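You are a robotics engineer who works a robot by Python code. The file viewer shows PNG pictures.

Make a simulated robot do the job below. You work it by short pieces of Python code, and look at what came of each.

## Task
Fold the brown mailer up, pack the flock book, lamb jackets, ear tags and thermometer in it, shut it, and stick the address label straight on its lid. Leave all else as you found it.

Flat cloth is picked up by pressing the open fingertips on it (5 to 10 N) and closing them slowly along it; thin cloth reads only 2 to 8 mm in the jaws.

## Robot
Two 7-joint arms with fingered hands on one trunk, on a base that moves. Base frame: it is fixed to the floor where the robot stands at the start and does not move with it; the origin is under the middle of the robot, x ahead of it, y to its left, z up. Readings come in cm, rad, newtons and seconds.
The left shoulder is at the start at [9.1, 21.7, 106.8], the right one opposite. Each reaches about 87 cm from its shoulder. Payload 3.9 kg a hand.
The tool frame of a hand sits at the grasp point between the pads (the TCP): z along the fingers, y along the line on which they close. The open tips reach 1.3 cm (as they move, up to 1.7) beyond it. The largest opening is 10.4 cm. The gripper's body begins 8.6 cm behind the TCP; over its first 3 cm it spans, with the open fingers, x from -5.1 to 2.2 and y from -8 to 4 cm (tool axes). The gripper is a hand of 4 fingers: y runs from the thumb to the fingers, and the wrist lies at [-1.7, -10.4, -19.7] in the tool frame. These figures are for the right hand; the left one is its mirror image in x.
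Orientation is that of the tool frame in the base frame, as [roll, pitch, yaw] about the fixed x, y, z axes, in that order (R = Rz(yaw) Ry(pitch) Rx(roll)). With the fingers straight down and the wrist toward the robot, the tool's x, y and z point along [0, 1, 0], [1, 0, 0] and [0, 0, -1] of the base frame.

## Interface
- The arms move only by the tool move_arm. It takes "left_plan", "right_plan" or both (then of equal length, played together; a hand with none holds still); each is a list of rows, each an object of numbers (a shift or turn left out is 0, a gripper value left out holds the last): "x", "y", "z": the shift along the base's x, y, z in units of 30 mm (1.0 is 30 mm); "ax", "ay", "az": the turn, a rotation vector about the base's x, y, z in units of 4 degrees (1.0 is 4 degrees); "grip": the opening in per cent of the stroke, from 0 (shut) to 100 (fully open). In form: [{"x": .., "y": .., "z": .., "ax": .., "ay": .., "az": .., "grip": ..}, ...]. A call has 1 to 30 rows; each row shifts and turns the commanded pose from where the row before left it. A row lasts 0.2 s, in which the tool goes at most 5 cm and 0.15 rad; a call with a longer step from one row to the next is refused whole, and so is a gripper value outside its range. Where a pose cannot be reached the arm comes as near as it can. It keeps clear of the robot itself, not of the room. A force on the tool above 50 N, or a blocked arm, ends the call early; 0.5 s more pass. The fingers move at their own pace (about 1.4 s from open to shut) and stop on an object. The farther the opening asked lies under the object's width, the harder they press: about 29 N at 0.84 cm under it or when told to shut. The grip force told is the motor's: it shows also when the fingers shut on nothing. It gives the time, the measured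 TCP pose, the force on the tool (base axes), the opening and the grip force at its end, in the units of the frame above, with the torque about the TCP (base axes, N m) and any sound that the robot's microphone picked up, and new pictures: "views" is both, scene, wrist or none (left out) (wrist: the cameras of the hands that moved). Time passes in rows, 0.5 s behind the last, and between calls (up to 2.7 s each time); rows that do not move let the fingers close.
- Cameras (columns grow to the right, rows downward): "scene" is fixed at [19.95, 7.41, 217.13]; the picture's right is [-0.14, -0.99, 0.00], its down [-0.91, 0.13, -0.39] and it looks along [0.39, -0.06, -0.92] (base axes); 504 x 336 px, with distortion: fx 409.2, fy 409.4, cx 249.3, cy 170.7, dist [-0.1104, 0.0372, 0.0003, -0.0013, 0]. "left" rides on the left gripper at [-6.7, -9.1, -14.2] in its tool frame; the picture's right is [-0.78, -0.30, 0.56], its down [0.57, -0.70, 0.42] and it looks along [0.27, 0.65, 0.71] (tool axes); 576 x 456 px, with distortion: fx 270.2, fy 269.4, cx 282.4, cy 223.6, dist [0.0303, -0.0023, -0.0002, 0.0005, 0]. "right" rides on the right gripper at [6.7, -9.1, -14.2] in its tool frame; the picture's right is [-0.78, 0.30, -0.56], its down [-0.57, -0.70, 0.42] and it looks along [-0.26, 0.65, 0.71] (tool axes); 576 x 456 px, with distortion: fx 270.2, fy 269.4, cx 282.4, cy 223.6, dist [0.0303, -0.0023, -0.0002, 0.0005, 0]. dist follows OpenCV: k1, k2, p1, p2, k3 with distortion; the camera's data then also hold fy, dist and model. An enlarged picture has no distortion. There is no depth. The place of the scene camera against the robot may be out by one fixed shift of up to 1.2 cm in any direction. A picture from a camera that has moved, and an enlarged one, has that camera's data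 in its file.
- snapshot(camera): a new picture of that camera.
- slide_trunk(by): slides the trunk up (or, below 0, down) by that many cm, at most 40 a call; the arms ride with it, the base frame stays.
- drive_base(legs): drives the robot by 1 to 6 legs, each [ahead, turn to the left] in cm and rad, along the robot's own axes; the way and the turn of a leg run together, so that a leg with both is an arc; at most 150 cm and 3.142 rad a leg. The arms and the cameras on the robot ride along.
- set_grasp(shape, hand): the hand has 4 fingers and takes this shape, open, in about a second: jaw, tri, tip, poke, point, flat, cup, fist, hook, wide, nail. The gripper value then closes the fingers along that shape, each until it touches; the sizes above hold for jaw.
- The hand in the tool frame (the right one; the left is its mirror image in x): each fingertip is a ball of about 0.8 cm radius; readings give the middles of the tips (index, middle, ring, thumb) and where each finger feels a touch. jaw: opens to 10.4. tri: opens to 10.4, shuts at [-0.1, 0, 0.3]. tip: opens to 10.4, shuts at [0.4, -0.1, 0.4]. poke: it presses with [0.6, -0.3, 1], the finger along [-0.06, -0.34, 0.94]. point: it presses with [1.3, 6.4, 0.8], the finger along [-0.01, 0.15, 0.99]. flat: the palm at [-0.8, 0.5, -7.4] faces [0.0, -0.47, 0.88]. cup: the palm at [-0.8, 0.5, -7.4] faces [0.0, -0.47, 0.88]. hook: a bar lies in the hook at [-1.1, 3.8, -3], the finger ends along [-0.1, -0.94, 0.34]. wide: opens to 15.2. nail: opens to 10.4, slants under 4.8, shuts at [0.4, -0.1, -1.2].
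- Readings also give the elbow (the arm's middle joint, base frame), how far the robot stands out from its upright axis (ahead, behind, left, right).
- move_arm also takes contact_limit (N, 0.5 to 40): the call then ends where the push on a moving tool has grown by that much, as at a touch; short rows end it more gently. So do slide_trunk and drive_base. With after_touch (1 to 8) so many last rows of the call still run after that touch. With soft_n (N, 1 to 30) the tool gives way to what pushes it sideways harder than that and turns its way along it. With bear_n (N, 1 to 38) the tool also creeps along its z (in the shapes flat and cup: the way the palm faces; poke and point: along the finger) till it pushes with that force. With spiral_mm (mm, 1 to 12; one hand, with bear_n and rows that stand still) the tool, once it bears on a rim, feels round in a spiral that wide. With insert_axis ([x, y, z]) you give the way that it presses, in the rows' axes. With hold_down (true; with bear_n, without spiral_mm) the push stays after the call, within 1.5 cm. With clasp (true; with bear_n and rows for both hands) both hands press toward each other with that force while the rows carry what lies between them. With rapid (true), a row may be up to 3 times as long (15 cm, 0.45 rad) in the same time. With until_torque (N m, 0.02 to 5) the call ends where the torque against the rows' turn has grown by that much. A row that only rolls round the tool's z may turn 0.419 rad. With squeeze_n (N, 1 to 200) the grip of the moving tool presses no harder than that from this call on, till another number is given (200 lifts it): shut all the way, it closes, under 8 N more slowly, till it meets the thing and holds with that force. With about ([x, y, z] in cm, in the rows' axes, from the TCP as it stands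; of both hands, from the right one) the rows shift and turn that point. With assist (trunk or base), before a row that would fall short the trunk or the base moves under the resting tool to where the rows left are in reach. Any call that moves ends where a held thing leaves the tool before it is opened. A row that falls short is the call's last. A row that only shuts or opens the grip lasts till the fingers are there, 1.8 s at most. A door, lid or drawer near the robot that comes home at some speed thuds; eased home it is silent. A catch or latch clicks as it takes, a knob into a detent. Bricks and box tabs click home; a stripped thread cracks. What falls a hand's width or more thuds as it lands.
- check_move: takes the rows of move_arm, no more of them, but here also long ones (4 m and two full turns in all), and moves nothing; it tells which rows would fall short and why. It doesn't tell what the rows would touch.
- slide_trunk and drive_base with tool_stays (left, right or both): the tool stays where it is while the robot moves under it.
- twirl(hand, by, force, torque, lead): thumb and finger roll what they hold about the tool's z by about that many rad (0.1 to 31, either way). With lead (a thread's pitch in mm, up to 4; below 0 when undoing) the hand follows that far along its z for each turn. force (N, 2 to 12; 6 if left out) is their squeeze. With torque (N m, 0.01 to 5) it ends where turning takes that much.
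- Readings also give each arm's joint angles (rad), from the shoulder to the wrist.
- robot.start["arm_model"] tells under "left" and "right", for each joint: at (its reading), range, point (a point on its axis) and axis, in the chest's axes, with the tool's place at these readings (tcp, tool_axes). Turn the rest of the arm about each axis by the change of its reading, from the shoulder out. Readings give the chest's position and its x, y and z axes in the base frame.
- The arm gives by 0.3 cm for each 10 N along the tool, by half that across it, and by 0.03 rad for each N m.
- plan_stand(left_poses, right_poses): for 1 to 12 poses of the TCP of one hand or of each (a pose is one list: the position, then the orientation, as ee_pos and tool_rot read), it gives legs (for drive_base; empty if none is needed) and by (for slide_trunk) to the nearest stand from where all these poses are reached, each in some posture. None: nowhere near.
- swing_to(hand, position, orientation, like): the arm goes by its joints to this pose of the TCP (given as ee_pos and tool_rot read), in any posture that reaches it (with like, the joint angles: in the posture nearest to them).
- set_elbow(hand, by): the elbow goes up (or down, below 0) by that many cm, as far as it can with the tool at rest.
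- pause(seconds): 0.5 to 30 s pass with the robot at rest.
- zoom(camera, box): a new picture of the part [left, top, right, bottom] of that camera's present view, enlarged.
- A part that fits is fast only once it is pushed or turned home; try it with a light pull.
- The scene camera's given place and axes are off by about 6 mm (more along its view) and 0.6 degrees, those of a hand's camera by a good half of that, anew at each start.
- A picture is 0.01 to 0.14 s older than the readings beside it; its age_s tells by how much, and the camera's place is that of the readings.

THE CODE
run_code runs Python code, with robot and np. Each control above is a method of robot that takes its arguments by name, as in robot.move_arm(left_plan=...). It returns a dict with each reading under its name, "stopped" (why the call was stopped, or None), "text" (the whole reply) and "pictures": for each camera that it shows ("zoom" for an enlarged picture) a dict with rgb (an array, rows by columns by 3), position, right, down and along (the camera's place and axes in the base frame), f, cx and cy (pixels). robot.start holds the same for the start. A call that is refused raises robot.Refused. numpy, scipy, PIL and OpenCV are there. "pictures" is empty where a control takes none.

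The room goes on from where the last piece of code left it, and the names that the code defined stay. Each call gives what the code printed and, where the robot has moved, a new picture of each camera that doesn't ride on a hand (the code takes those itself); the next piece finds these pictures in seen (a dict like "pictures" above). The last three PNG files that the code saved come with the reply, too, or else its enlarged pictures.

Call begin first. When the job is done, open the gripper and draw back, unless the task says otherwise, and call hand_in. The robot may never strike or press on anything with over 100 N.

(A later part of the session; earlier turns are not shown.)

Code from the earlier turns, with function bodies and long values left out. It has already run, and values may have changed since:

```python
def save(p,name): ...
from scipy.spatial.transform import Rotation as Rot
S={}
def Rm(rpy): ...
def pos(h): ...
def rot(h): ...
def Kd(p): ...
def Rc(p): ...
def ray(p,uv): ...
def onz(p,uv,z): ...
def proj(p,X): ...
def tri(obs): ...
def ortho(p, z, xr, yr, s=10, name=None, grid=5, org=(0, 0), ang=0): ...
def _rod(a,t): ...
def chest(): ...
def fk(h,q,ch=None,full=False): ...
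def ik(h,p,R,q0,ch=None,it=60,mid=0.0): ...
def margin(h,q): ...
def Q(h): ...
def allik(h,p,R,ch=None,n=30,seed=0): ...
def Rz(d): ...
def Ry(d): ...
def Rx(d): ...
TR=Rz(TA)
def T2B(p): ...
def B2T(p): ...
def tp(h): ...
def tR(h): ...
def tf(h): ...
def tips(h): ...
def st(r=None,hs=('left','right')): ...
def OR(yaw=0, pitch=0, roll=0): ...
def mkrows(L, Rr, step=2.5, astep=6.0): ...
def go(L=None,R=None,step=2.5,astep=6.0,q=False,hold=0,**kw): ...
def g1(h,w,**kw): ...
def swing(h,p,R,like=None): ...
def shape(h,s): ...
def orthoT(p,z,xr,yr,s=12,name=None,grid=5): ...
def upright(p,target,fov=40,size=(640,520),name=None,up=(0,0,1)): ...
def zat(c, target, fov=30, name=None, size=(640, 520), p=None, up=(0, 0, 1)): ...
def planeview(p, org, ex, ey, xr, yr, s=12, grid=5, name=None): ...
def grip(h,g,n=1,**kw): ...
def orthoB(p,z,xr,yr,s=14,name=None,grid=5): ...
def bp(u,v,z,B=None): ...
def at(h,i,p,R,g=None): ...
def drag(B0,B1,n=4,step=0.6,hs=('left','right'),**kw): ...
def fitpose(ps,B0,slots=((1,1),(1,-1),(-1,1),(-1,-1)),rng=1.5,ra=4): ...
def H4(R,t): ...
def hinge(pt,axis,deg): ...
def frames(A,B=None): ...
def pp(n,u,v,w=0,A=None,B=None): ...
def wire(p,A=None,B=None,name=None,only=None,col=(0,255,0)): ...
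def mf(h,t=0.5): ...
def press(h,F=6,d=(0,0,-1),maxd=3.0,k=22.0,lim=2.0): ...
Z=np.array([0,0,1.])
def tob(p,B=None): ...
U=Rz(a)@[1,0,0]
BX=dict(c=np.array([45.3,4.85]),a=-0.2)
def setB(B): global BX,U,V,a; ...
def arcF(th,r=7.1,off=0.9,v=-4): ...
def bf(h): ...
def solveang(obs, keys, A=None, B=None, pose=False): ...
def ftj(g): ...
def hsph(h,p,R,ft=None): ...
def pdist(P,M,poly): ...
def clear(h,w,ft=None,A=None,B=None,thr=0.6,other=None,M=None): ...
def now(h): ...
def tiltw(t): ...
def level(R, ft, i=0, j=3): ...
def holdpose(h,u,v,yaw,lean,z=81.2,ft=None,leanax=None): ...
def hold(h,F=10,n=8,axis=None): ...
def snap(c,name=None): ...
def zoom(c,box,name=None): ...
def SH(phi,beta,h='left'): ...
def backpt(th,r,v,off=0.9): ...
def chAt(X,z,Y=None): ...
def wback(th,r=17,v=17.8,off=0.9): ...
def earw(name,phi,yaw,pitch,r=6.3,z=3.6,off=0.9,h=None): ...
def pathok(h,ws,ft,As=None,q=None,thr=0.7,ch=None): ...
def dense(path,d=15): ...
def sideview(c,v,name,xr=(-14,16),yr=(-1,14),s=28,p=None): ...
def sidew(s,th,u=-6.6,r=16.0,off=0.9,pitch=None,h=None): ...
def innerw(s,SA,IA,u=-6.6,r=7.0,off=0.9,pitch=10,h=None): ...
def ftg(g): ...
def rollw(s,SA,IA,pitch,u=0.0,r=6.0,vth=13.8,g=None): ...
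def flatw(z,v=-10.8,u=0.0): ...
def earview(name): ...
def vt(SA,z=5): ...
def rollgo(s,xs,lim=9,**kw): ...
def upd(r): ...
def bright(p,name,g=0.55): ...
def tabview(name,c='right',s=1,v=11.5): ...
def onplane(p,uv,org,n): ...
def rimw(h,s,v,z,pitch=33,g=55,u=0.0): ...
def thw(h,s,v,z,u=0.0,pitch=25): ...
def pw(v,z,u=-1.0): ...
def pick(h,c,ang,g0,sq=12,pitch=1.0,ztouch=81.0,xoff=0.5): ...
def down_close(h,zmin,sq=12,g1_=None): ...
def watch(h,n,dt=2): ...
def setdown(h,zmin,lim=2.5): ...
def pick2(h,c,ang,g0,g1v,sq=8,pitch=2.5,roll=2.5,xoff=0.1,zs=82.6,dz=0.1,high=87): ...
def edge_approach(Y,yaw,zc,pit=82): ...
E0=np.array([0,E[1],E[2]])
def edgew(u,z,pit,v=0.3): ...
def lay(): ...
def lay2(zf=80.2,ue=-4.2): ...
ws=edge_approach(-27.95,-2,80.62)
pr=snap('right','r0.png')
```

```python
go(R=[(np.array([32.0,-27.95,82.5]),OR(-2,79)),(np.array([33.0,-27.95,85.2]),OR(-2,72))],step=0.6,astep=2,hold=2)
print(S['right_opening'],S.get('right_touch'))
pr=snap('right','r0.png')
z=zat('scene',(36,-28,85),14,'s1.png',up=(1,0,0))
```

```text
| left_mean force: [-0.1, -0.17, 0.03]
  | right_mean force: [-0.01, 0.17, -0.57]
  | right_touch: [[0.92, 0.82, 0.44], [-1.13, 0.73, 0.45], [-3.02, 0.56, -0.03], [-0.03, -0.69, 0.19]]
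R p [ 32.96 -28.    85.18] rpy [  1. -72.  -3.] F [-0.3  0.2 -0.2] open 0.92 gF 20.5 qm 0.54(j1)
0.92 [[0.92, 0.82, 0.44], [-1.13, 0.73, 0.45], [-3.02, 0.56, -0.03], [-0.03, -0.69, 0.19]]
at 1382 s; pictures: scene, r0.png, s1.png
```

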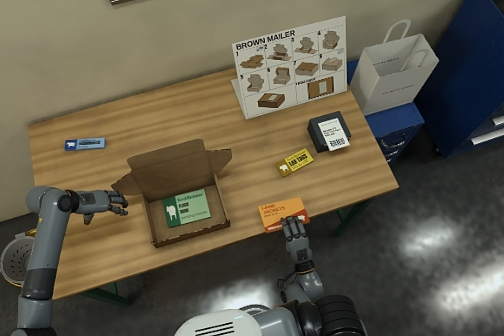

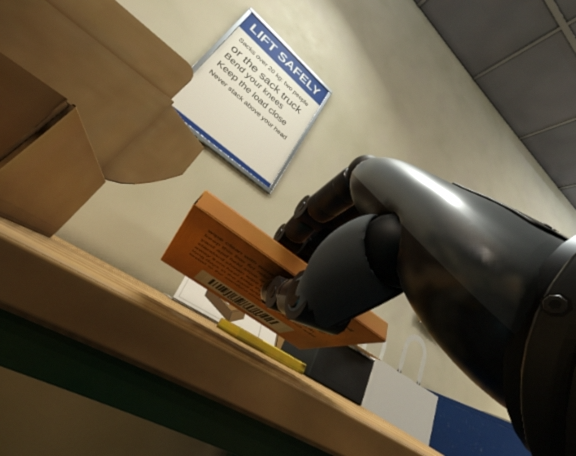

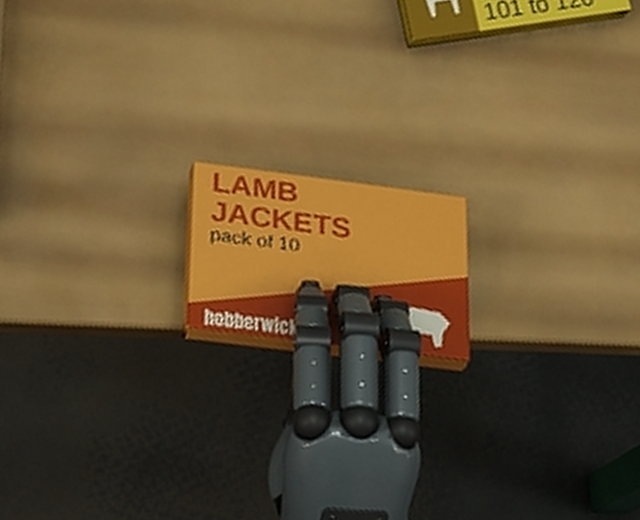

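```python
from scipy.optimize import least_squares
def fitobj(p,h,pts,obs,x0):
    # pts in object frame; pose in tool frame
    def f(x):
        P=(Rot.from_rotvec(x[3:]).as_matrix()@np.array(pts).T).T+x[:3]
        W=np.array([T2B(tp(h)+tR(h)@q) for q in P])
        return (proj(p,W)-np.array(obs)).ravel()
    s=least_squares(f,x0);return s.x,s.fun
# object frame: origin near-edge middle, x left, y up(normal), z away
pts=[(7.45,-0.62,0),(7.45,0.62,0),(7.45,-0.62,9.75),(-7.45,-0.62,0),(-7.45,0.62,0)]
obs=[(193,205),(207,191),(162,259),(386,342),(387,322)]
x,res=fitobj(pr,'right',pts,obs,np.array([0,0,-1.7,0,0,0.]));print(x,np.degrees(x[3:]),res.round(1))
Rj=Rot.from_rotvec(x[3:]).as_matrix();print('far edge',x[:3]+Rj@[0,0,9.75],'E0',E0)
```

```text
[-0.22  0.05 -1.78 -0.06 -0.03  0.04] [-3.39 -1.81  2.32] [ 0.9  0.1 -1.  -0.1 -0.1 -0.  -0.5 -1.2  0.7  1.3]
far edge [-0.54  0.62  7.95] E0 [0.   0.13 8.71]
at 1382 s; pictures: none, as the robot has not moved
```

```python
E0b=E0.copy();E0=np.array([-0.4,0.62,7.95]);a=BX['a']
ws=[(np.array([35,-28,90.]),OR(-2,62)),(np.array([37,-27,97.]),OR(-1,45)),(bp(-4,0.3,98),OR(a,38))]
go(R=ws,step=1.5,astep=3,hold=1)
print(S['right_opening'],S.get('right_touch'))
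w=edgew(4.3,88.5,38,v=0.0);print(tob(w[0]),clear('right',w,None))
w2=edgew(5.8,83.2,38,v=0.0);print(tob(w2[0]),clear('right',w2,None,thr=1.5))
go(R=w,step=1,hold=1)
pr=snap('right','r0.png');pl=snap('left','l0.png')
```

```text
| left_mean force: [-0.28, 0.44, -0.69]
  | right_mean force: [-0.13, 0.42, -0.19]
  | right_touch: [[0.77, 0.86, 0.37], [-1.05, 0.6, 0.38], [-2.95, 0.45, -0.1], [0.01, -0.6, 0.17]]
R p [43.04  2.05 97.89] rpy [ -0. -38.  -0.] F [ 0.   0.8 -0.9] open 0.95 gF 19.8 qm 0.33(j4)
0.95 [[0.77, 0.86, 0.37], [-1.05, 0.6, 0.38], [-2.95, 0.45, -0.1], [0.01, -0.6, 0.17]]
[-1.08  0.4  94.38] {}
[ 0.42  0.4  89.08] {}
  | right_touch: [[0.75, 0.77, 0.45], [-1.11, 0.74, 0.38], [-3.03, 0.58, -0.05], [0.05, -0.75, 0.23]]
R p [45.63  2.1  94.28] rpy [ -0. -38.  -0.] F [-0.9  0.3 -1.4] open 0.94 gF 19.6 qm 0.48(j4)
at 1391 s; pictures: scene, r0.png, l0.png
```

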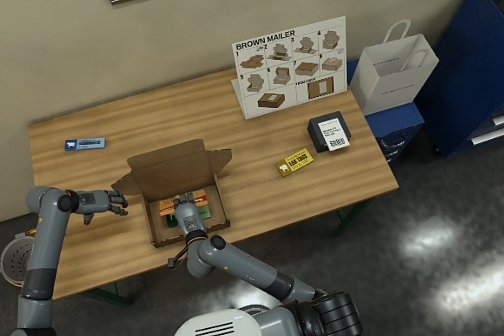

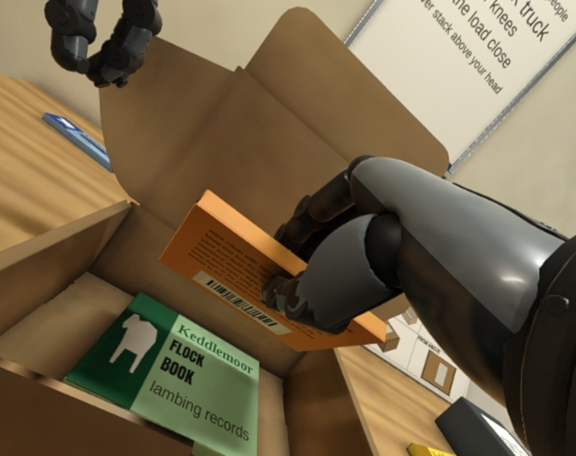

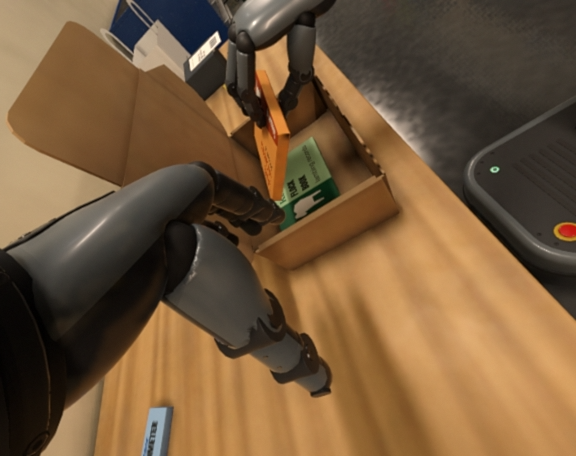

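```python
go(R=edgew(5.8,82.9,38,v=0.0),step=0.6,hold=1,q=True)
setdown('right',tp('right')[2]-2.0,lim=2.0)
print('edge',tob(tp('right')+tR('right')@E0))
lay()
pr=snap('right','r0.png');pl=snap('left','l0.png')
```

```text
down [47.38  2.35 88.27] [-0.49  0.09 -0.3 ] stopped in row 6 (right hand): the force on the tool changed by as much as was asked; the commanded pose now lies on the row's line, as far along as the tool got
edge [ 5.89  0.11 82.37]
[-3.64  0.61 84.64] [-0.2  0.1 -0.2] None
at 1403 s; pictures: scene, r0.png, l0.png
```

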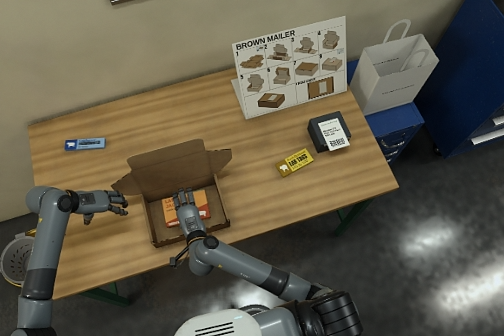

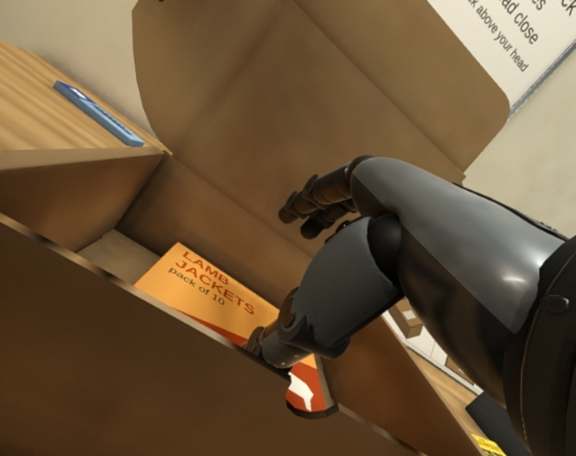

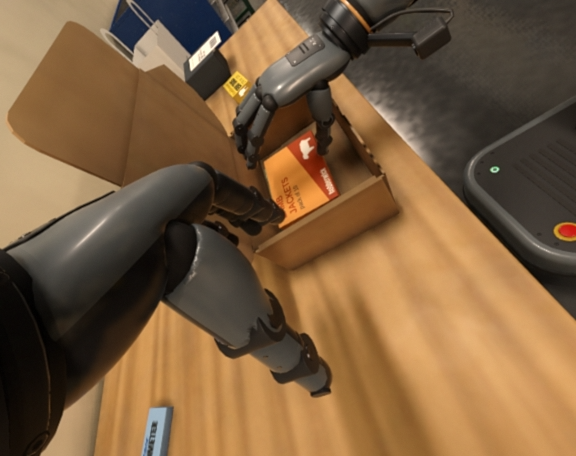

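```python
go(R=[(tp('right')+Z*3+U*(-0.3),OR(a,30)),(bp(-2,-2,97),OR(a+10,5))],step=1,q=True,hold=1)
pr=snap('right','r0.png')
o=orthoT(pr,82.6,(36,58),(-12,16),s=22,name='o1.png',grid=2)
pl=zat('left',bp(0,0,82),35,'l0.png')
```

```text
| right hand out of reach, approached as far as the arm can: row 10 (row 10: joint 5, 7 at its end (1 is at the shoulder); short by 0.9 cm and 0.07 rad)
R p [45.48  0.41 95.4 ] rpy [ -1. -12.   7.] F [0.6 0.4 0.6] open 8.8 gF 0.2 qm -0.01(j7)
at 1405 s; pictures: scene, r0.png, o1.png, l0.png
```

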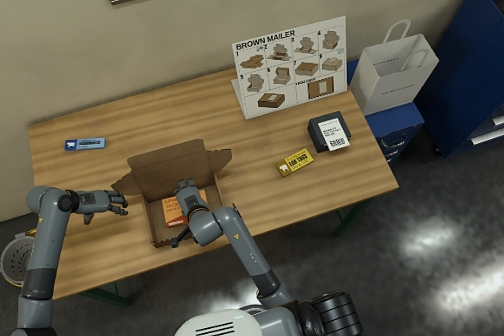

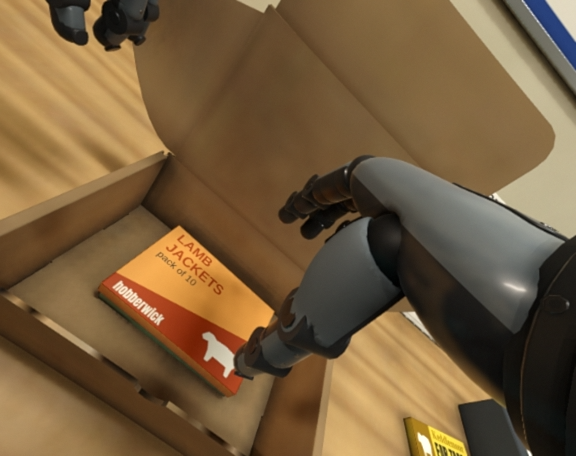

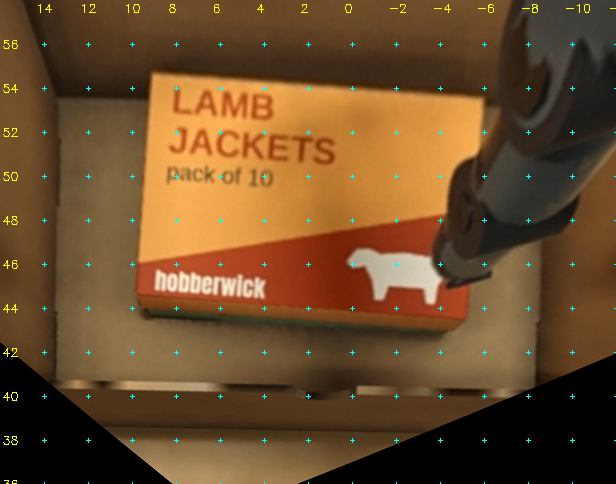

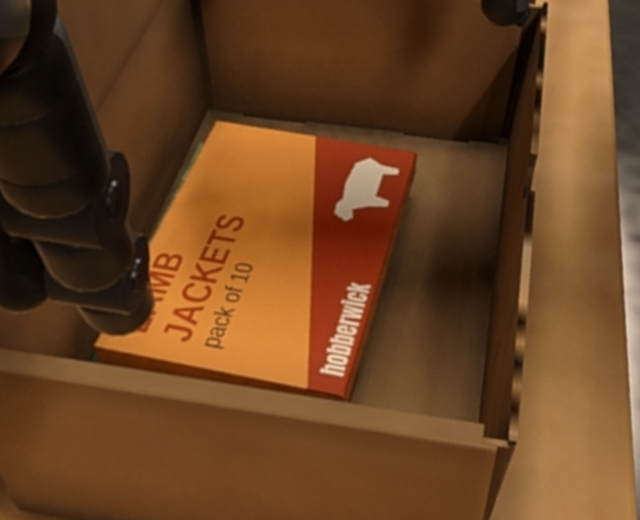

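```python
print(Q('right'),S['right_elbow'] if 'right_elbow' in S else [k for k in S])
ws=[(np.array([42,-2,98.]),OR(5,25)),(np.array([43,-22,98.]),OR(5,25))]
print(robot.check_move(right_plan=mkrows(None,ws,3,8)['right'])['text'])
go(R=ws,step=2)
r=upd(robot.set_elbow(hand='right',by=15));st(r);print(Q('right'))
```

```text
[-0.04 -0.13 -0.35  2.04  2.86  1.19 -3.01] [22.2, -5.94, 100.63]
right hand would fall short: row 3, 4, 5, 6, 7, 8, 9 (row 3: joint 5 at its end (1 is at the shoulder); short by 1.0 cm and 0.0 rad; another posture of the arm reaches the last pose; with assist the robot looks for a place from which the rows are in reach)
right fingertips at the last pose, as now bent (base frame): [[67.4, -0.7, 99.9], [68.1, -2.9, 99.9], [68.4, -5.2, 100.2], [58.3, -4.3, 95.5]]
  | right hand out of reach, approached as far as the arm can: row 5 (row 5: joint 5, 7 at its end (1 is at the shoulder); short by 1.2 cm and 0.017 rad)
R p [42.02 -4.53 98.14] rpy [ -0. -25.   4.] F [ 0.1  0.2 -0.4] open 8.8 gF 0.1 qm -0.01(j7)
  | right hand out of reach, approached as far as the arm can: row 1
L p [48.76 24.54 97.97] rpy [ -0.   2. -86.] F [-0.  -0.2 -0.5] open 10.27 gF 0.1 qm 0.55(j6)
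R p [42.08 -4.34 98.09] rpy [ -1. -25.   4.] F [-0.3 -0.2 -0.9] open 8.8 gF 0.1 qm -0.01(j7)
[-0.32 -0.04 -0.38  2.29  2.86  0.93 -3.01]
at 1407 s; pictures: scene
```

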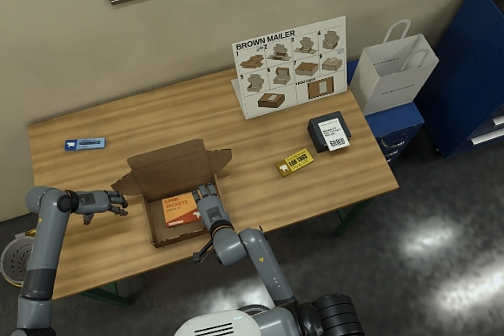

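```python
for ws in ([(np.array([40,-4,98.]),OR(0,42)),(np.array([37,-27,97.]),OR(-1,50))],[(np.array([40,-4,99.]),OR(-10,50)),(np.array([35,-27,99.]),OR(-10,60))],[(np.array([38,-4,100.]),OR(0,60)),(np.array([33,-30,100.]),OR(0,70))]):
    print(robot.check_move(right_plan=mkrows(None,ws,3,8)['right'])['text'].split('\n')[0])
print([ (j['range']) for j in robot.start['arm_model']['right']['joints']] if 'joints' in robot.start['arm_model']['right'] else robot.start['arm_model']['right'])
```

```text
every row is in reach
every row is in reach
every row is in reach
{'at': [0.86254, 1.98426, -0.34313, 2.11691, 1.80729, -1.27531, 0.64856], 'range': [[-1.15192, 2.96706], [-0.40143, 2.56563], [-2.56563, 2.56563], [0.03491, 2.51327], [-2.86234, 2.86234], [-2.00713, 2.00713], [-3.00197, 3.00197]], 'point': [[6.98, -15.35, 0.01], [8.54, -22.09, 0.7], [7.8, -30.13, 3.85], [8.64, -48.57, 12.67], [18.32, -44.48, 16.83], [39.48, -36.03, 24.32], [42.79, -36.03, 19.93]], 'axis': [[0.0, -0.9553, 0.2956], [-0.6504, -0.2245, -0.7257], [-0.086, -0.9274, 0.364], [-0.4919, 0.3573, 0.794], [0.785, 0.5764, 0.227], [0.4813, -0.7982, 0.3623], [0.6017, 0.0003, -0.7987]], 'slides': [False, False, False, False, False, False, False], 'tcp': [49.92, -34.34, 4.67], 'tool_axes': [[0.0016, 1.0, 0.0016], [1.0, -0.0016, -0.0001], [-0.0001, 0.0016, -1.0]]}
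at 1407 s; pictures: scene
```

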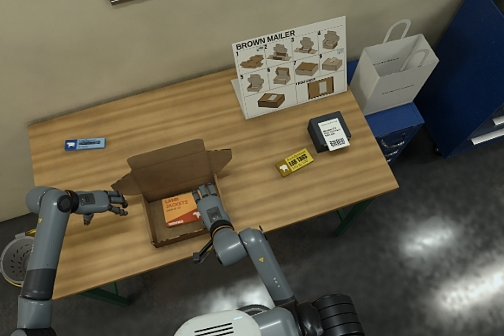

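```python
go(R=[(np.array([38,-4,100.]),OR(0,60)),(np.array([33,-33,104.]),OR(0,70))],step=2.5)
print(Q('right'))
for q in allik('right',T2B(np.array([38,-38,104.])),TR@OR(10,15)): print(q.round(2),margin('right',q).min().round(2))
```

```text
R p [ 32.97 -33.08 103.91] rpy [  0. -70.   0.] F [-0.8  0.  -1.2] open 8.8 gF 0.0 qm 0.11(j4)
[-0.93  0.86 -0.14  2.4   1.11  0.74 -0.61]
[ 0.42  2.23 -0.97  2.17 -2.11 -0.03 -2.26] 0.34
[ 1.85 -0.08  2.22  2.2  -0.69 -1.65 -2.01] 0.31
[ 1.5   2.24 -2.26  2.25 -0.48 -0.06  1.94] 0.26
[-0.12  2.45 -0.48  2.42  2.53  0.36 -0.38] 0.09
[-0.46  0.66  0.35  2.43  0.83 -1.08  0.02] 0.09
at 1411 s; pictures: scene
```

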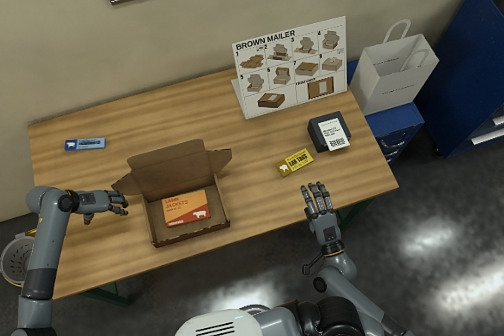

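```python
ws=[(np.array([44,-38,100.]),OR(5,35),None),(np.array([52,-40,93.]),OR(11.8,2),72)]
print(robot.check_move(right_plan=mkrows(None,ws,3,8)['right'])['text'].split('\n')[0])
go(R=ws,step=2.5,hold=1);print(Q('right'))
pr=snap('right','r0.png')
o=orthoT(pr,81.2,(44,64),(-50,-28),s=26,name='o1.png',grid=2)
```

```text
right hand would fall short: row 10 (row 10: joint 3, 5 at its end (1 is at the shoulder); short by 0.9 cm and 0.07 rad; another posture of the arm reaches the last pose; with assist the robot looks for a place from which the rows are in reach)
  | right hand out of reach, approached as far as the arm can: row 12 (row 12: joint 3, 5 at its end (1 is at the shoulder); short by 1.7 cm and 0.105 rad)
R p [ 50.73 -39.77  94.07] rpy [-0. -8. 11.] F [ 0.2 -1.1  0.3] open 7.38 gF 0.0 qm -0.01(j5)
[ 1.87  1.35 -2.55  1.76  2.87  0.14 -0.78]
at 1417 s; pictures: scene, r0.png, o1.png
```

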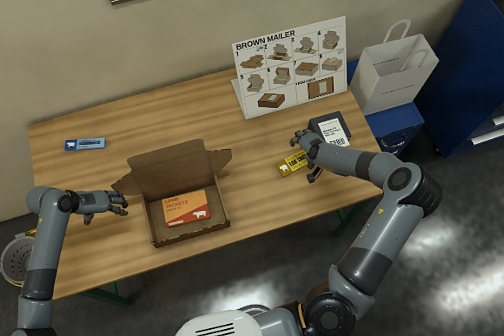

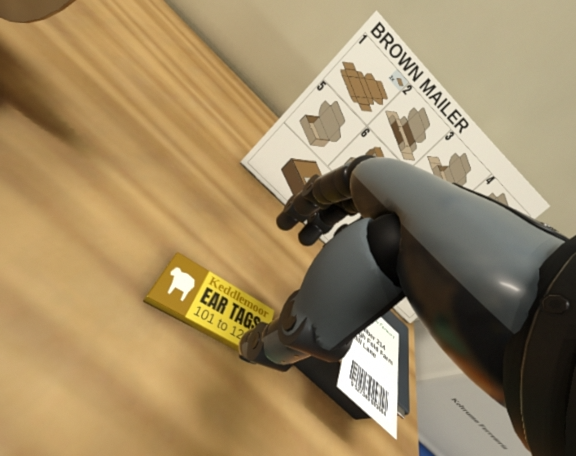

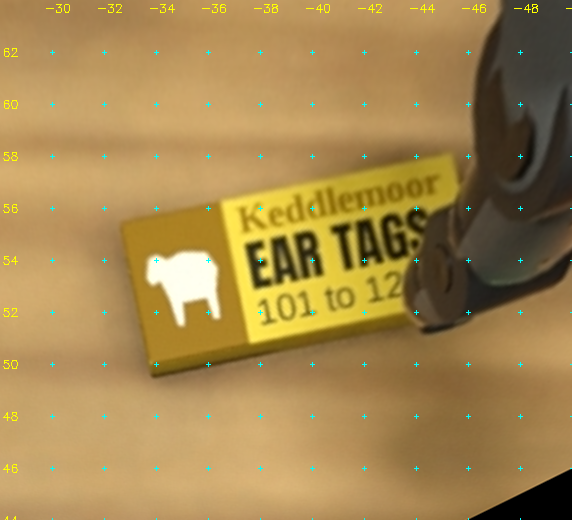

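```python
P1=(np.array([53.8,-39.6,81]),OR(11.8,1));P0=(np.array([44,-35,103.]),OR(11.8,5));P2=(bp(2,0,96),OR(0,1));P3=(bp(2,0,83.6),OR(0,1))
for q in allik('right',T2B(P0[0]),TR@P0[1],n=60):
    out=[]
    for P in (P1,P0,P2,P3):
        q_,e=ik('right',T2B(P[0]),TR@P[1],q,None,120,0.3);out.append((round(e,1),round(margin('right',q_).min(),2),int(margin('right',q_).argmin()+1)))
    print(q.round(2),margin('right',q).min().round(2),out)
print(S['chest_position'] if 'chest_position' in S else [k for k in S if 'chest' in k])
```

```text
[-0.23  1.88 -0.24  2.24  0.84 -0.41  0.96] 0.28 [(np.float64(0.0), np.float64(1.12), 4), (np.float64(0.0), np.float64(0.26), 4), (np.float64(0.0), np.float64(0.52), 6), (np.float64(0.0), np.float64(0.67), 2)]
[-0.22  1.22  0.03  2.24  0.91 -0.96  0.43] 0.27 [(np.float64(0.0), np.float64(1.12), 4), (np.float64(0.0), np.float64(0.27), 4), (np.float64(0.0), np.float64(0.52), 6), (np.float64(0.0), np.float64(0.67), 2)]
[ 0.14  1.92 -0.64  2.26  0.79 -0.37  1.02] 0.26 [(np.float64(0.0), np.float64(1.11), 4), (np.float64(0.0), np.float64(0.26), 4), (np.float64(0.0), np.float64(0.52), 6), (np.float64(0.0), np.float64(0.67), 2)]
[-0.05  0.66  0.39  1.95 -2.23  1.35  2.89] 0.11 [(np.float64(0.0), np.float64(0.83), 3), (np.float64(0.0), np.float64(0.11), 7), (np.float64(33.5), np.float64(0.03), 5), (np.float64(32.8), np.float64(0.03), 5)]
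[ 1.82 -0.3   2.13  2.   -0.79 -1.44 -1.68] 0.1 [(np.float64(0.0), np.float64(0.85), 2), (np.float64(0.0), np.float64(0.11), 2), (np.float64(86.4), np.float64(0.03), 1), (np.float64(103.5), np.float64(0.03), 1)]
[ 1.88 -0.28  2.47  2.25  2.52  1.43  1.1 ] 0.1 [(np.float64(0.0), np.float64(0.15), 5), (np.float64(0.4), np.float64(0.03), 3), (np.float64(87.6), np.float64(0.03), 3), (np.float64(86.9), np.float64(0.03), 3)]
['chest position', 'chest axes']
at 1417 s; pictures: none, as the robot has not moved
```

```python
ws=[(np.array([46,-42,100.]),OR(5,30),None),(np.array([38,-46,104.]),OR(5,40),None)]
print(robot.check_move(right_plan=mkrows(None,ws,3,8)['right'])['text'].split('\n')[0])
go(R=ws,step=2.5,hold=1);print(Q('right'))
q,e=ik('right',T2B(np.array([42,-48,100.])),TR@OR(5,10),np.array([-0.22,1.5,-0.1,2.24,0.9,-0.7,0.7]),None,120,0.3);print(q,e)
swing('right',np.array([42,-48,100.]),OR(5,10),like=q)
```

```text
every row is in reach
R p [ 38.02 -45.81 104.07] rpy [  0. -40.   5.] F [-0.5 -0.6  0.1] open 7.38 gF 0.0 qm 0.19(j4)
[ 1.38  2.24 -2.25  2.32  1.75  0.58 -0.32]
[-0.31  0.8   0.35  2.06  0.94 -1.03 -0.05] 0.00018900132104309272
R p [ 41.97 -48.01  99.98] rpy [ -0. -10.   5.] F [0.2 0.6 0.8] open 7.38 gF 0.1 qm 0.45(j4)
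[-0.32  0.82  0.35  2.06  0.95 -1.02 -0.04]
at 1423 s; pictures: scene
```

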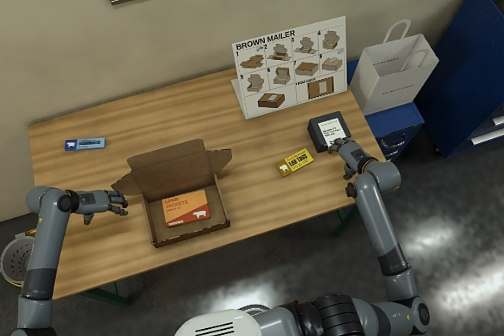

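```python
go(R=[(np.array([48,-40,96.]),OR(10,4))],q=True)
shape('right','tri');grip('right',72);print(S['right_opening'],S['right_fingertips'])
p_,R_=pick('right',(54.05,-39.6),12,72,xoff=0.0,sq=10,pitch=1.0,ztouch=81.3)
print(tips('right'),Q('right'))
pr=snap('right','r0.png')
o=orthoT(pr,81.15,(44,64),(-50,-28),s=26,name='o1.png',grid=2)
```

```text
7.3 [[1.12, 4.44, 0.42], [-1.13, 4.46, 0.36], [-3.08, -0.79, -5.41], [-0.01, -4.63, 0.31]]
[[ 58.27 -37.82  82.47]
 [ 58.74 -40.02  82.53]
 [ 53.87 -43.03  88.17]
 [ 49.61 -40.75  82.38]] [ 0.21  0.68 -0.22  1.41  0.78 -0.84 -0.1 ]
at 1430 s; pictures: scene, r0.png, o1.png
```

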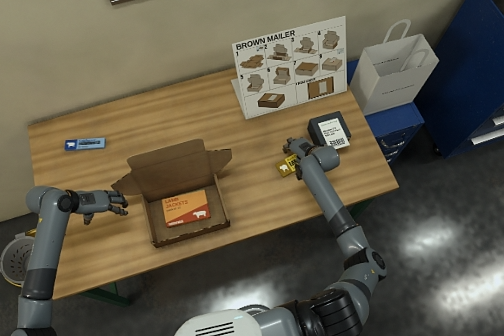

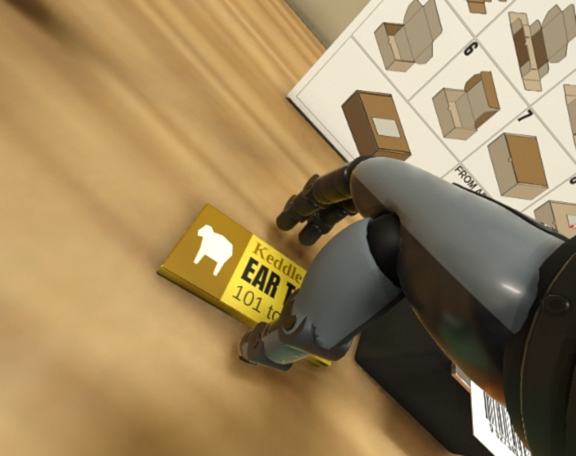

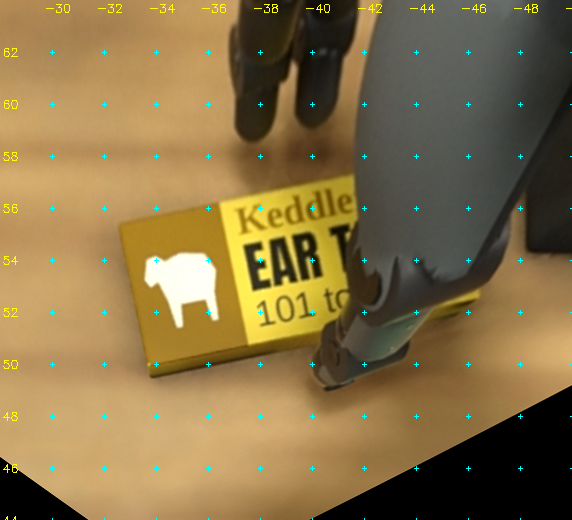

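```python
down_close('right',80.3,10,66)
go(R=[(tp('right')+Z*1.5,)],step=0.3,hold=3)
for i in range(3):
    mf('right',1.5);print(S['right_opening'],S['right_gripper_force'],S.get('right_touch'))
pr=snap('right','r0.png')
```

```text
touch [ 54.06 -39.7   81.27] [80.94 80.99 86.66 80.87] [ 0.38 -0.17 -0.3 ] None
closed [ 54.11 -39.69  81.27] [80.92 81.02 87.56 80.9 ] [ 1.05 -0.39  2.3 ] 4.96 10.0 [[1.04, 2.6, 0.41], [-1.09, 2.61, 0.34], None, [0.1, -3.25, 0.49]]
  | left_mean force: [0.21, 0.29, -0.31]
  | right_mean force: [-0.5, 0.22, -0.3]
  | right_touch: [[1.01, 2.6, 0.4], [-1.08, 2.55, 0.34], -, [-0.01, -2.98, 0.36]]
R p [ 54.05 -39.74  82.77] rpy [ 0. -1. 12.] F [-0.4  0.5 -1. ] open 4.96 gF 9.9 qm 1.09(j2)
4.96 10.1 [[0.93, 2.61, 0.31], [-1.11, 2.64, 0.35], None, [-0.03, -2.96, 0.4]]
4.96 10.0 [[1.02, 2.56, 0.45], [-1.13, 2.67, 0.45], None, [-0.07, -2.96, 0.29]]
4.96 10.3 [[0.96, 2.64, 0.46], [-1.08, 2.61, 0.34], None, [-0.15, -2.93, 0.27]]
at 1443 s; pictures: scene, r0.png
```

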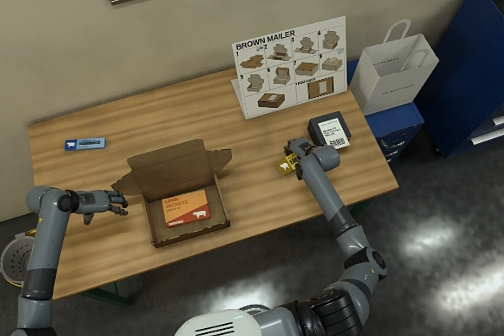

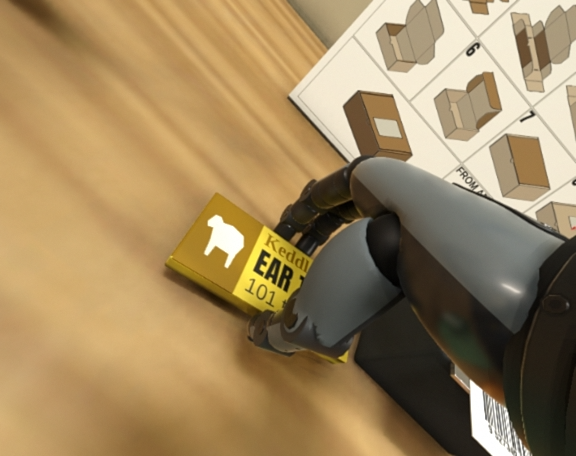

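```python
ft=np.array(S['right_fingertips']);print(ft)
print(clear('right',(bp(1.6,0,83.9),OR(a,1)),None,thr=2))
ws=[(np.array([50,-38,85.]),OR(10,1)),(np.array([45,-30,93.]),OR(5,1)),(bp(-2,-18,94),OR(a,1)),(bp(0.5,0,93.5),OR(a,1))]
print(robot.check_move(right_plan=mkrows(None,ws,3,8)['right'])['text'].split('\n')[0])
for w in ws: print(clear('right',w,None,thr=2,other=now('left')))
```

```text
[[ 0.99  3.23  0.4 ]
 [-1.13  3.2   0.3 ]
 [-3.02 -0.42 -6.39]
 [-0.14 -3.49  0.26]]
{('B', 'f0p'): 0.9, ('B', 'f0'): 0.9, ('B', 'f1p'): 0.8, ('B', 'f1'): 0.8, ('LID', 'f0p'): 1.0, ('LID', 'f0'): 1.0, ('LID', 'f1p'): 0.9, ('LID', 'f1'): 0.9}
every row is in reach
{('hand', 'cam', 'f0p'): 49.3}
{('hand', 'cam', 'f0p'): 42.0}
{('hand', 'cam', 'f0p'): 28.5}
{('hand', 'cam', 'f0p'): 12.7}
at 1443 s; pictures: scene
```

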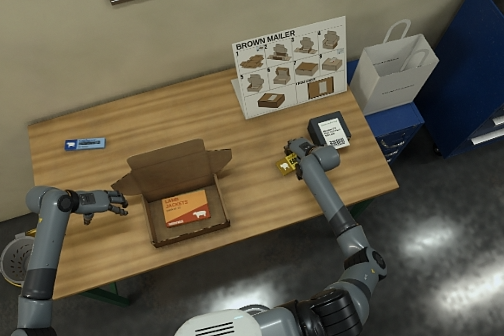

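```python
go(R=ws,step=1.5,astep=3,hold=1,q=True);print(S['right_opening'],S.get('right_touch'))
go(R=[(bp(1.2,0,85.0),OR(a,1.5))],step=0.8,hold=1,q=True);print(S['right_opening'],S.get('right_touch'),bf('right'))
setdown('right',83.0,lim=2.0)
pr=snap('right','r0.png')
```

```text
4.93 [[0.91, 2.55, 0.38], [-1.07, 2.63, 0.4], None, [-0.01, -2.88, 0.31]]
4.93 [[1.05, 2.55, 0.4], [-1.12, 2.54, 0.41], None, [0.03, -2.91, 0.36]] [ 0.2 -0.2 -0.1]
down [48.09  1.74 84.27] [ 0.5 -0.6 -0.2] stopped in row 5 (right hand): the force on the tool changed by as much as was asked; the commanded pose now lies on the row's line, as far along as the tool got
at 1455 s; pictures: scene, r0.png
```

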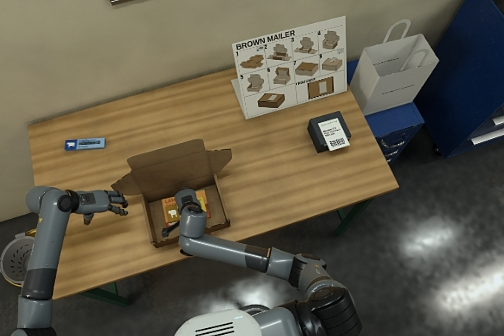

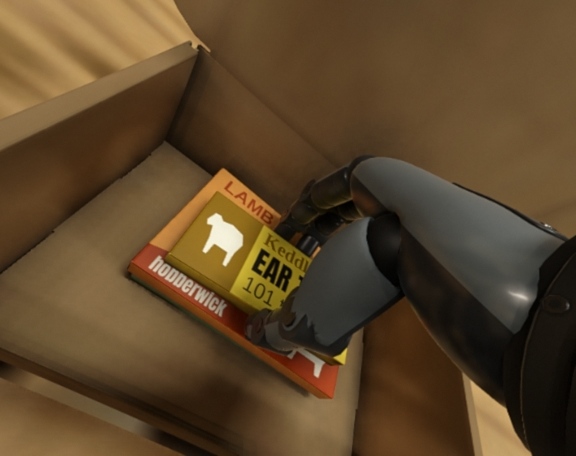

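```python
setdown('right',83.3,lim=3.0)
print(mf('right'))
```

```text
down [48.09  1.79 84.23] [-0.24  0.35  0.1 ] stopped in row 3 (right hand): the force on the tool changed by as much as was asked; the commanded pose now lies on the row's line, as far along as the tool got
[-0.26  0.42  0.69]
at 1457 s; pictures: scene
```

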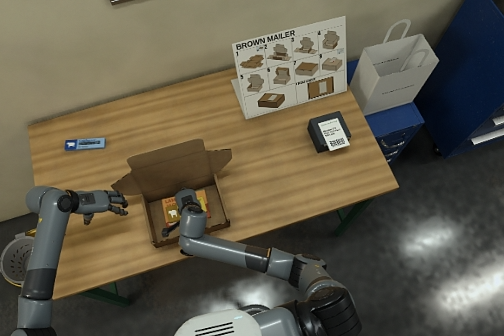

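```python
grip('right',60);print(S['right_opening'],S.get('right_touch'))
go(R=[(tp('right')+Z*3-U*0.3,),(bp(-2,-2,97),OR(a+10,5))],step=1,q=True,hold=1)
pr=snap('right','r0.png')
z=zat('scene',(86,33,81),12,'s1.png',up=(1,0,0))
ps=snap('scene');o=orthoT(zoom('scene',[45,115,135,175]),81.5,(76,98),(18,48),s=22,name='o1.png',grid=2)
st()
```

```text
6.13 None
L p [48.88 24.58 97.93] rpy [ -0.   2. -86.] F [-0.1 -0.4 -0.1] open 10.27 gF 0.1 qm 0.55(j6)
R p [44.9  -0.17 97.26] rpy [ 0. -5. 10.] F [ 0.5 -0.4 -0.6] open 6.13 gF 0.0 qm 0.50(j4)
at 1462 s; pictures: scene, r0.png, s1.png, o1.png
```

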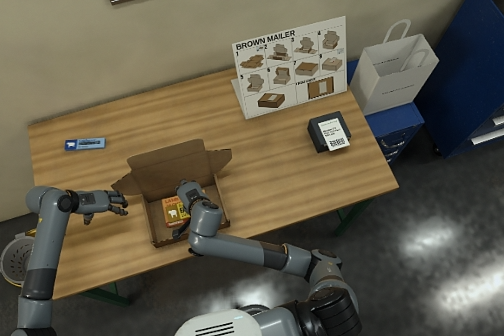

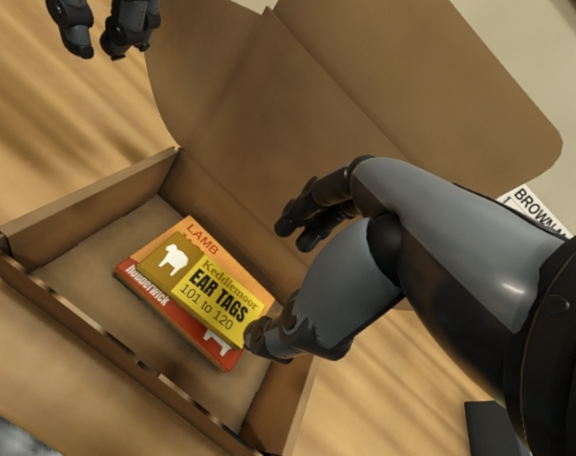

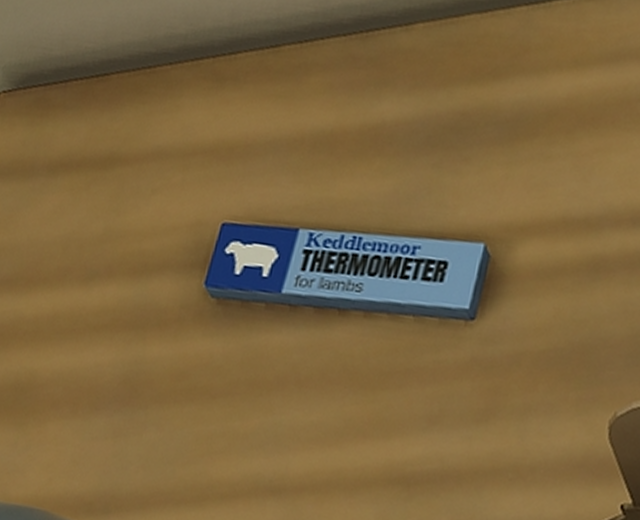

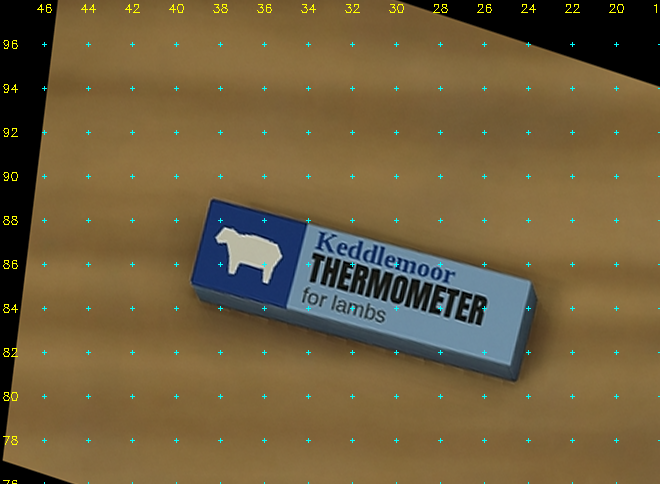

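```python
print({k:v for k,v in S.items() if not k.startswith(('left','right'))})
for pit in (1,15,30):
  for X in (0,4,8,12):
    o=[]
    for zc in (108,114,120):
        q,e=ik('left',T2B(np.array([85.2,31.6,81.3])),TR@OR(-14,pit),Q('left'),chAt(X,zc),150,0.3);o.append('z%d e%.1f m%.2f j%d'%(zc,e,margin('left',q).min(),margin('left',q).argmin()+1))
    print(pit,X,o)
print(robot.plan_stand(left_poses=[[*map(float,T2B(np.array([85.2,31.6,81.3]))),*map(float,Rot.from_matrix(TR@OR(-14,1)).as_euler('xyz'))]])['text'])
```

```text
{'stopped': None, 'time': 1461.8, 'trunk travel left (down, up)': [-74.1, 19.9], 'robot x, y, heading': [10.39, 9.64, 0.175], 'stands out': [61.3, 23.5, 51.3, 36.6], 'chest position': [10.41, 9.85, 128.86], 'chest axes': [[0.9848, 0.1737, -0.0001], [-0.1737, 0.9848, 0.0], [0.0001, 0.0, 1.0]], 'arm_model': {'left': {'at': [1.61426, 1.05034, -1.07058, 1.58301, -1.8312, 1.46067, -2.25479], 'range': [[-1.15192, 2.96706], [-0.40143, 2.56563], [-2.56563, 2.56563], [0.03491, 2.51327], [-2.86234, 2.86234], [-2.00713, 2.00713], [-3.00197, 3.00197]], 'point': [[6.98, 15.36, 0.01], [9.03, 21.68, 2.05], [15.37, 27.25, 4.07], [31.88, 37.98, 9.63], [40.27, 31.46, 13.5], [49.63, 9.72, 17.36], [52.94, 9.72, 12.97]], 'axis': [[0.0, -0.9554, -0.2955], [-0.0436, -0.2952, 0.9545], [-0.7307, -0.6421, -0.2319], [0.365, -0.0804, -0.9275], [-0.5679, 0.7702, -0.2903], [0.6188, 0.6321, 0.4664], [-0.6019, -0.0001, 0.7986]], 'slides': [False, False, False, False, False, False, False], 'tcp': [60.07, 8.04, -2.3], 'tool_axes': [[-0.0003, 1.0, -0.0001], [1.0, 0.0003, 0.0001], [0.0001, -0.0001, -1.0]]}, 'right': {'at': [0.86254, 1.98426, -0.34313, 2.11691, 1.80729, -1.27531, 0.64856], 'range': [[-1.15192, 2.96706], [-0.40143, 2.56563], [-2.56563, 2.56563], [0.03491, 2.51327],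 [-2.86234, 2.86234], [-2.00713, 2.00713], [-3.00197, 3.00197]], 'point': [[6.98, -15.35, 0.01], [8.54, -22.09, 0.7], [7.8, -30.13, 3.85], [8.64, -48.57, 12.67], [18.32, -44.48, 16.83], [39.48, -36.03, 24.32], [42.79, -36.03, 19.93]], 'axis': [[0.0, -0.9553, 0.2956], [-0.6504, -0.2245, -0.7257], [-0.086, -0.9274, 0.364], [-0.4919, 0.3573, 0.794], [0.785, 0.5764, 0.227], [0.4813, -0.7982, 0.3623], [0.6017, 0.0003, -0.7987]], 'slides': [False, False, False, False, False, False, False], 'tcp': [49.92, -34.34, 4.67], 'tool_axes': [[0.0016, 1.0, 0.0016], [1.0, -0.0016, -0.0001], [-0.0001, 0.0016, -1.0]]}}, 'stopped in row 15 (right hand)': "the force on the tool changed by as much as was asked; the commanded pose now lies on the row's line, as far along as the tool got", 'stopped in row 8 (right hand)': "the force on the tool changed by as much as was asked; the commanded pose now lies on the row's line, as far along as the tool got", 'stopped in row 10 (left hand)': "the force on the tool changed by as much as was asked; the commanded pose now lies on the row's line, as far along as the tool got", 'stopped in row 3 (right hand)': "the force on the tool changed by as much as was asked; the commanded pose now lies on the row's line, as far along as the tool got", 'stopped in row 6 (right hand)': "the force on the tool changed by as much as was asked; the commanded pose now lies on the row's line, as far along as the tool got", 'stopped in row 3 (left hand)': 'the held thing left the tool; the commanded pose is now the measured one', 'stopped in row 7 (left hand)': 'the held thing left the tool; the commanded pose is now the measured one', 'stopped in row 5 (left hand)': 'the held thing left the tool; the commanded pose is now the measured one', 'stopped in row 2 (left hand)':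 'the held thing left the tool; the commanded pose is now the measured one', 'heard': 'click, click', 'stopped in row 10 (right hand)': "the force on the tool changed by as much as was asked; the commanded pose now lies on the row's line, as far along as the tool got", 'stopped in row 12 (right hand)': "the force on the tool changed by as much as was asked; the commanded pose now lies on the row's line, as far along as the tool got", 'stopped in row 14 (right hand)': "the force on the tool changed by as much as was asked; the commanded pose now lies on the row's line, as far along as the tool got", 'stopped in row 7 (right hand)': 'the held thing left the tool; the commanded pose is now the measured one', 'stopped in row 13 (right hand)': "the force on the tool changed by as much as was asked; the commanded pose now lies on the row's line, as far along as the tool got", 'stopped in row 5 (right hand)': "the force on the tool changed by as much as was asked; the commanded pose now lies on the row's line, as far along as the tool got"}
1 0 ['z108 e5.3 m0.04 j4', 'z114 e7.1 m0.04 j4', 'z120 e10.0 m0.04 j4']
1 4 ['z108 e0.0 m0.33 j4', 'z114 e1.3 m0.24 j4', 'z120 e4.3 m0.04 j4']
1 8 ['z108 e0.0 m0.98 j4', 'z114 e0.0 m0.86 j4', 'z120 e0.0 m0.63 j4']
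1 12 ['z108 e0.0 m0.99 j6', 'z114 e0.0 m1.08 j6', 'z120 e0.0 m1.03 j4']
15 0 ['z108 e0.6 m0.32 j4', 'z114 e3.5 m0.17 j4', 'z120 e7.9 m0.09 j4']
15 4 ['z108 e0.0 m0.92 j4', 'z114 e0.0 m0.76 j4', 'z120 e0.1 m0.32 j4']
15 8 ['z108 e0.0 m1.18 j2', 'z114 e0.0 m1.09 j2', 'z120 e0.0 m0.93 j4']
15 12 ['z108 e0.0 m1.04 j4', 'z114 e0.0 m1.14 j4', 'z120 e0.0 m1.08 j2']
30 0 ['z108 e0.0 m0.74 j4', 'z114 e0.1 m0.32 j4', 'z120 e5.0 m0.20 j4']
30 4 ['z108 e0.0 m1.05 j2', 'z114 e0.0 m0.94 j4', 'z120 e0.0 m0.66 j4']
30 8 ['z108 e0.0 m1.11 j2', 'z114 e0.0 m1.03 j2', 'z120 e0.0 m0.95 j2']
30 12 ['z108 e0.0 m0.97 j4', 'z114 e0.0 m1.07 j2', 'z120 e0.0 m0.99 j2']
legs: [[30.0, 0.0]]
by: -10.0
at 1462 s; pictures: scene
```

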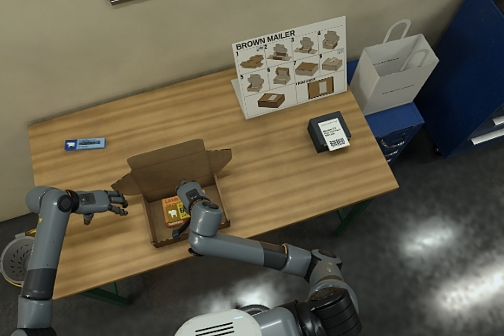

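```python
go(R=[(np.array([38,-32,100.]),OR(5,10))],step=2.5,q=True)
ps=snap('scene')
o=orthoT(ps,0,(-30,70),(-80,70),s=5,name='o1.png',grid=10)
pl=snap('left','l0.png')
o=orthoT(pl,22,(-30,50),(-50,50),s=7,name='o2.png',grid=10)
```

```text
at 1465 s; pictures: scene, o1.png, l0.png, o2.png
```

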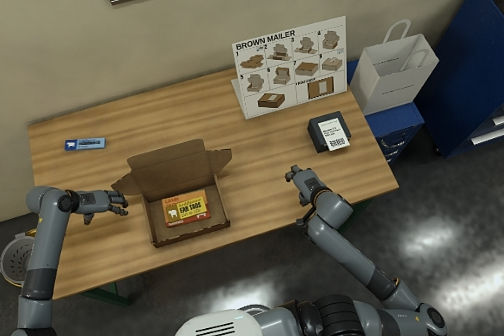

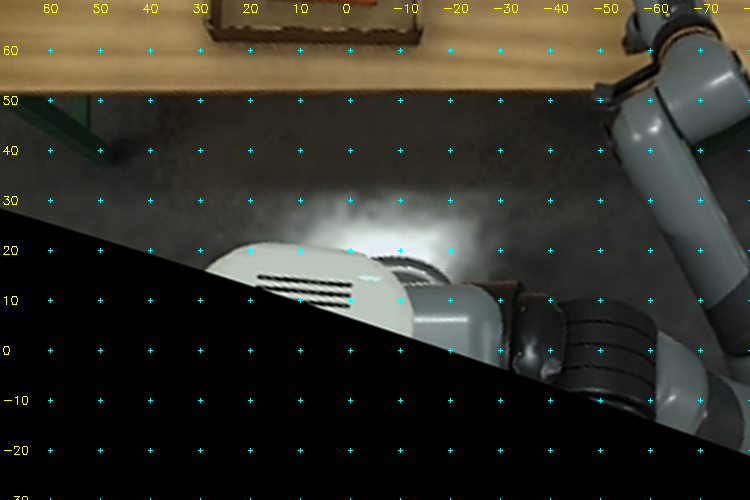

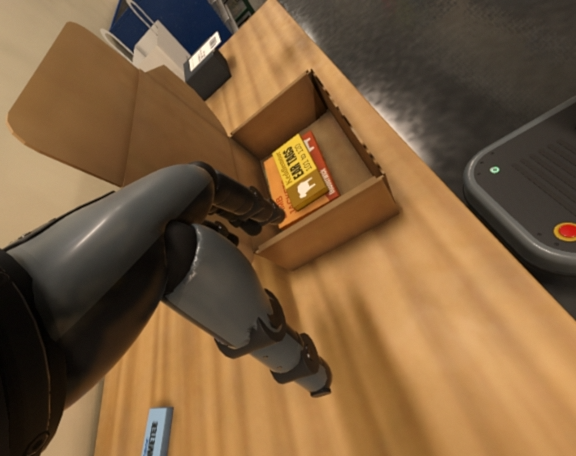

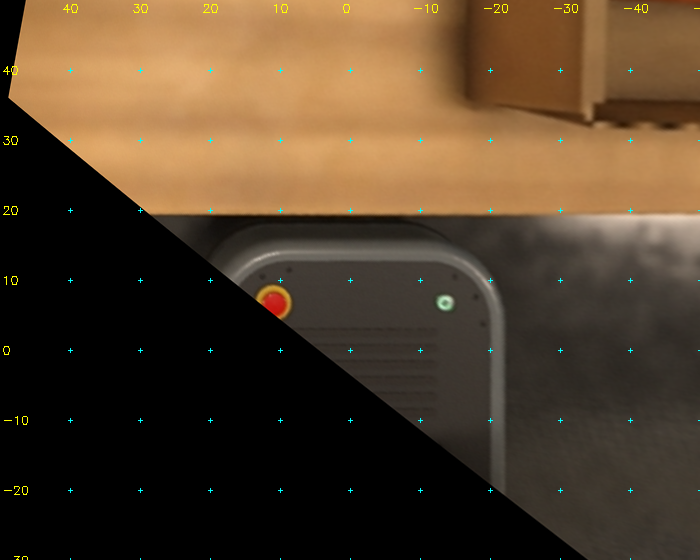

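```python
wl=[(np.array([47,33,99.]),OR(-70,0),None),(np.array([52,38,101.]),OR(-14,8),None)]
wr=[(np.array([34,-38,101.]),OR(5,10),None),(np.array([31,-46,102.]),OR(5,15),None)]
rows=mkrows(wl,wr,3,8);print(robot.check_move(left_plan=rows['left'],right_plan=rows['right'])['text'].split('\n')[:2])
go(L=wl,R=wr,step=2.5)
r=upd(robot.drive_base(legs=[[15.5,0.0]]));st(r)
r=upd(robot.slide_trunk(by=-7));st(r);print(B2T(chest()[0]),Q('left'))
```

```text
['every row is in reach', 'left fingertips at the last pose, as now bent (base frame): [[66.8, 56.0, 101.4], [67.4, 58.3, 101.4], [67.5, 60.7, 101.7], [55.5, 58.0, 100.1]]']
L p [ 51.83  38.07 101.11] rpy [ -0.  -8. -14.] F [0.1 0.5 0.4] open 10.27 gF 0.0 qm 0.59(j4)
R p [ 30.98 -45.73 102.  ] rpy [ -0. -15.   4.] F [-0.7  0.9 -0.4] open 6.13 gF 0.0 qm 0.12(j4)
L p [ 66.99  38.02 101.24] rpy [  0.  -8. -14.] F [0.1 0.7 0.2] open 10.27 gF 0.1 qm 0.59(j4)
R p [ 46.02 -45.78 102.2 ] rpy [ -0. -16.   5.] F [-1.5 -0.1  0.6] open 6.13 gF 0.0 qm 0.11(j4)
L p [67.17 38.1  94.15] rpy [  0.  -8. -14.] F [-0.1  0.   0. ] open 10.27 gF 0.1 qm 0.59(j4)
R p [ 46.35 -45.7   94.94] rpy [ -0. -15.   5.] F [-0.   0.4  0.5] open 6.13 gF 0.0 qm 0.11(j4)
[  8.92  -0.02 121.88] [ 0.07  1.06 -0.09  1.92  0.97 -0.95  0.15]
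at 1471 s; pictures: scene
```

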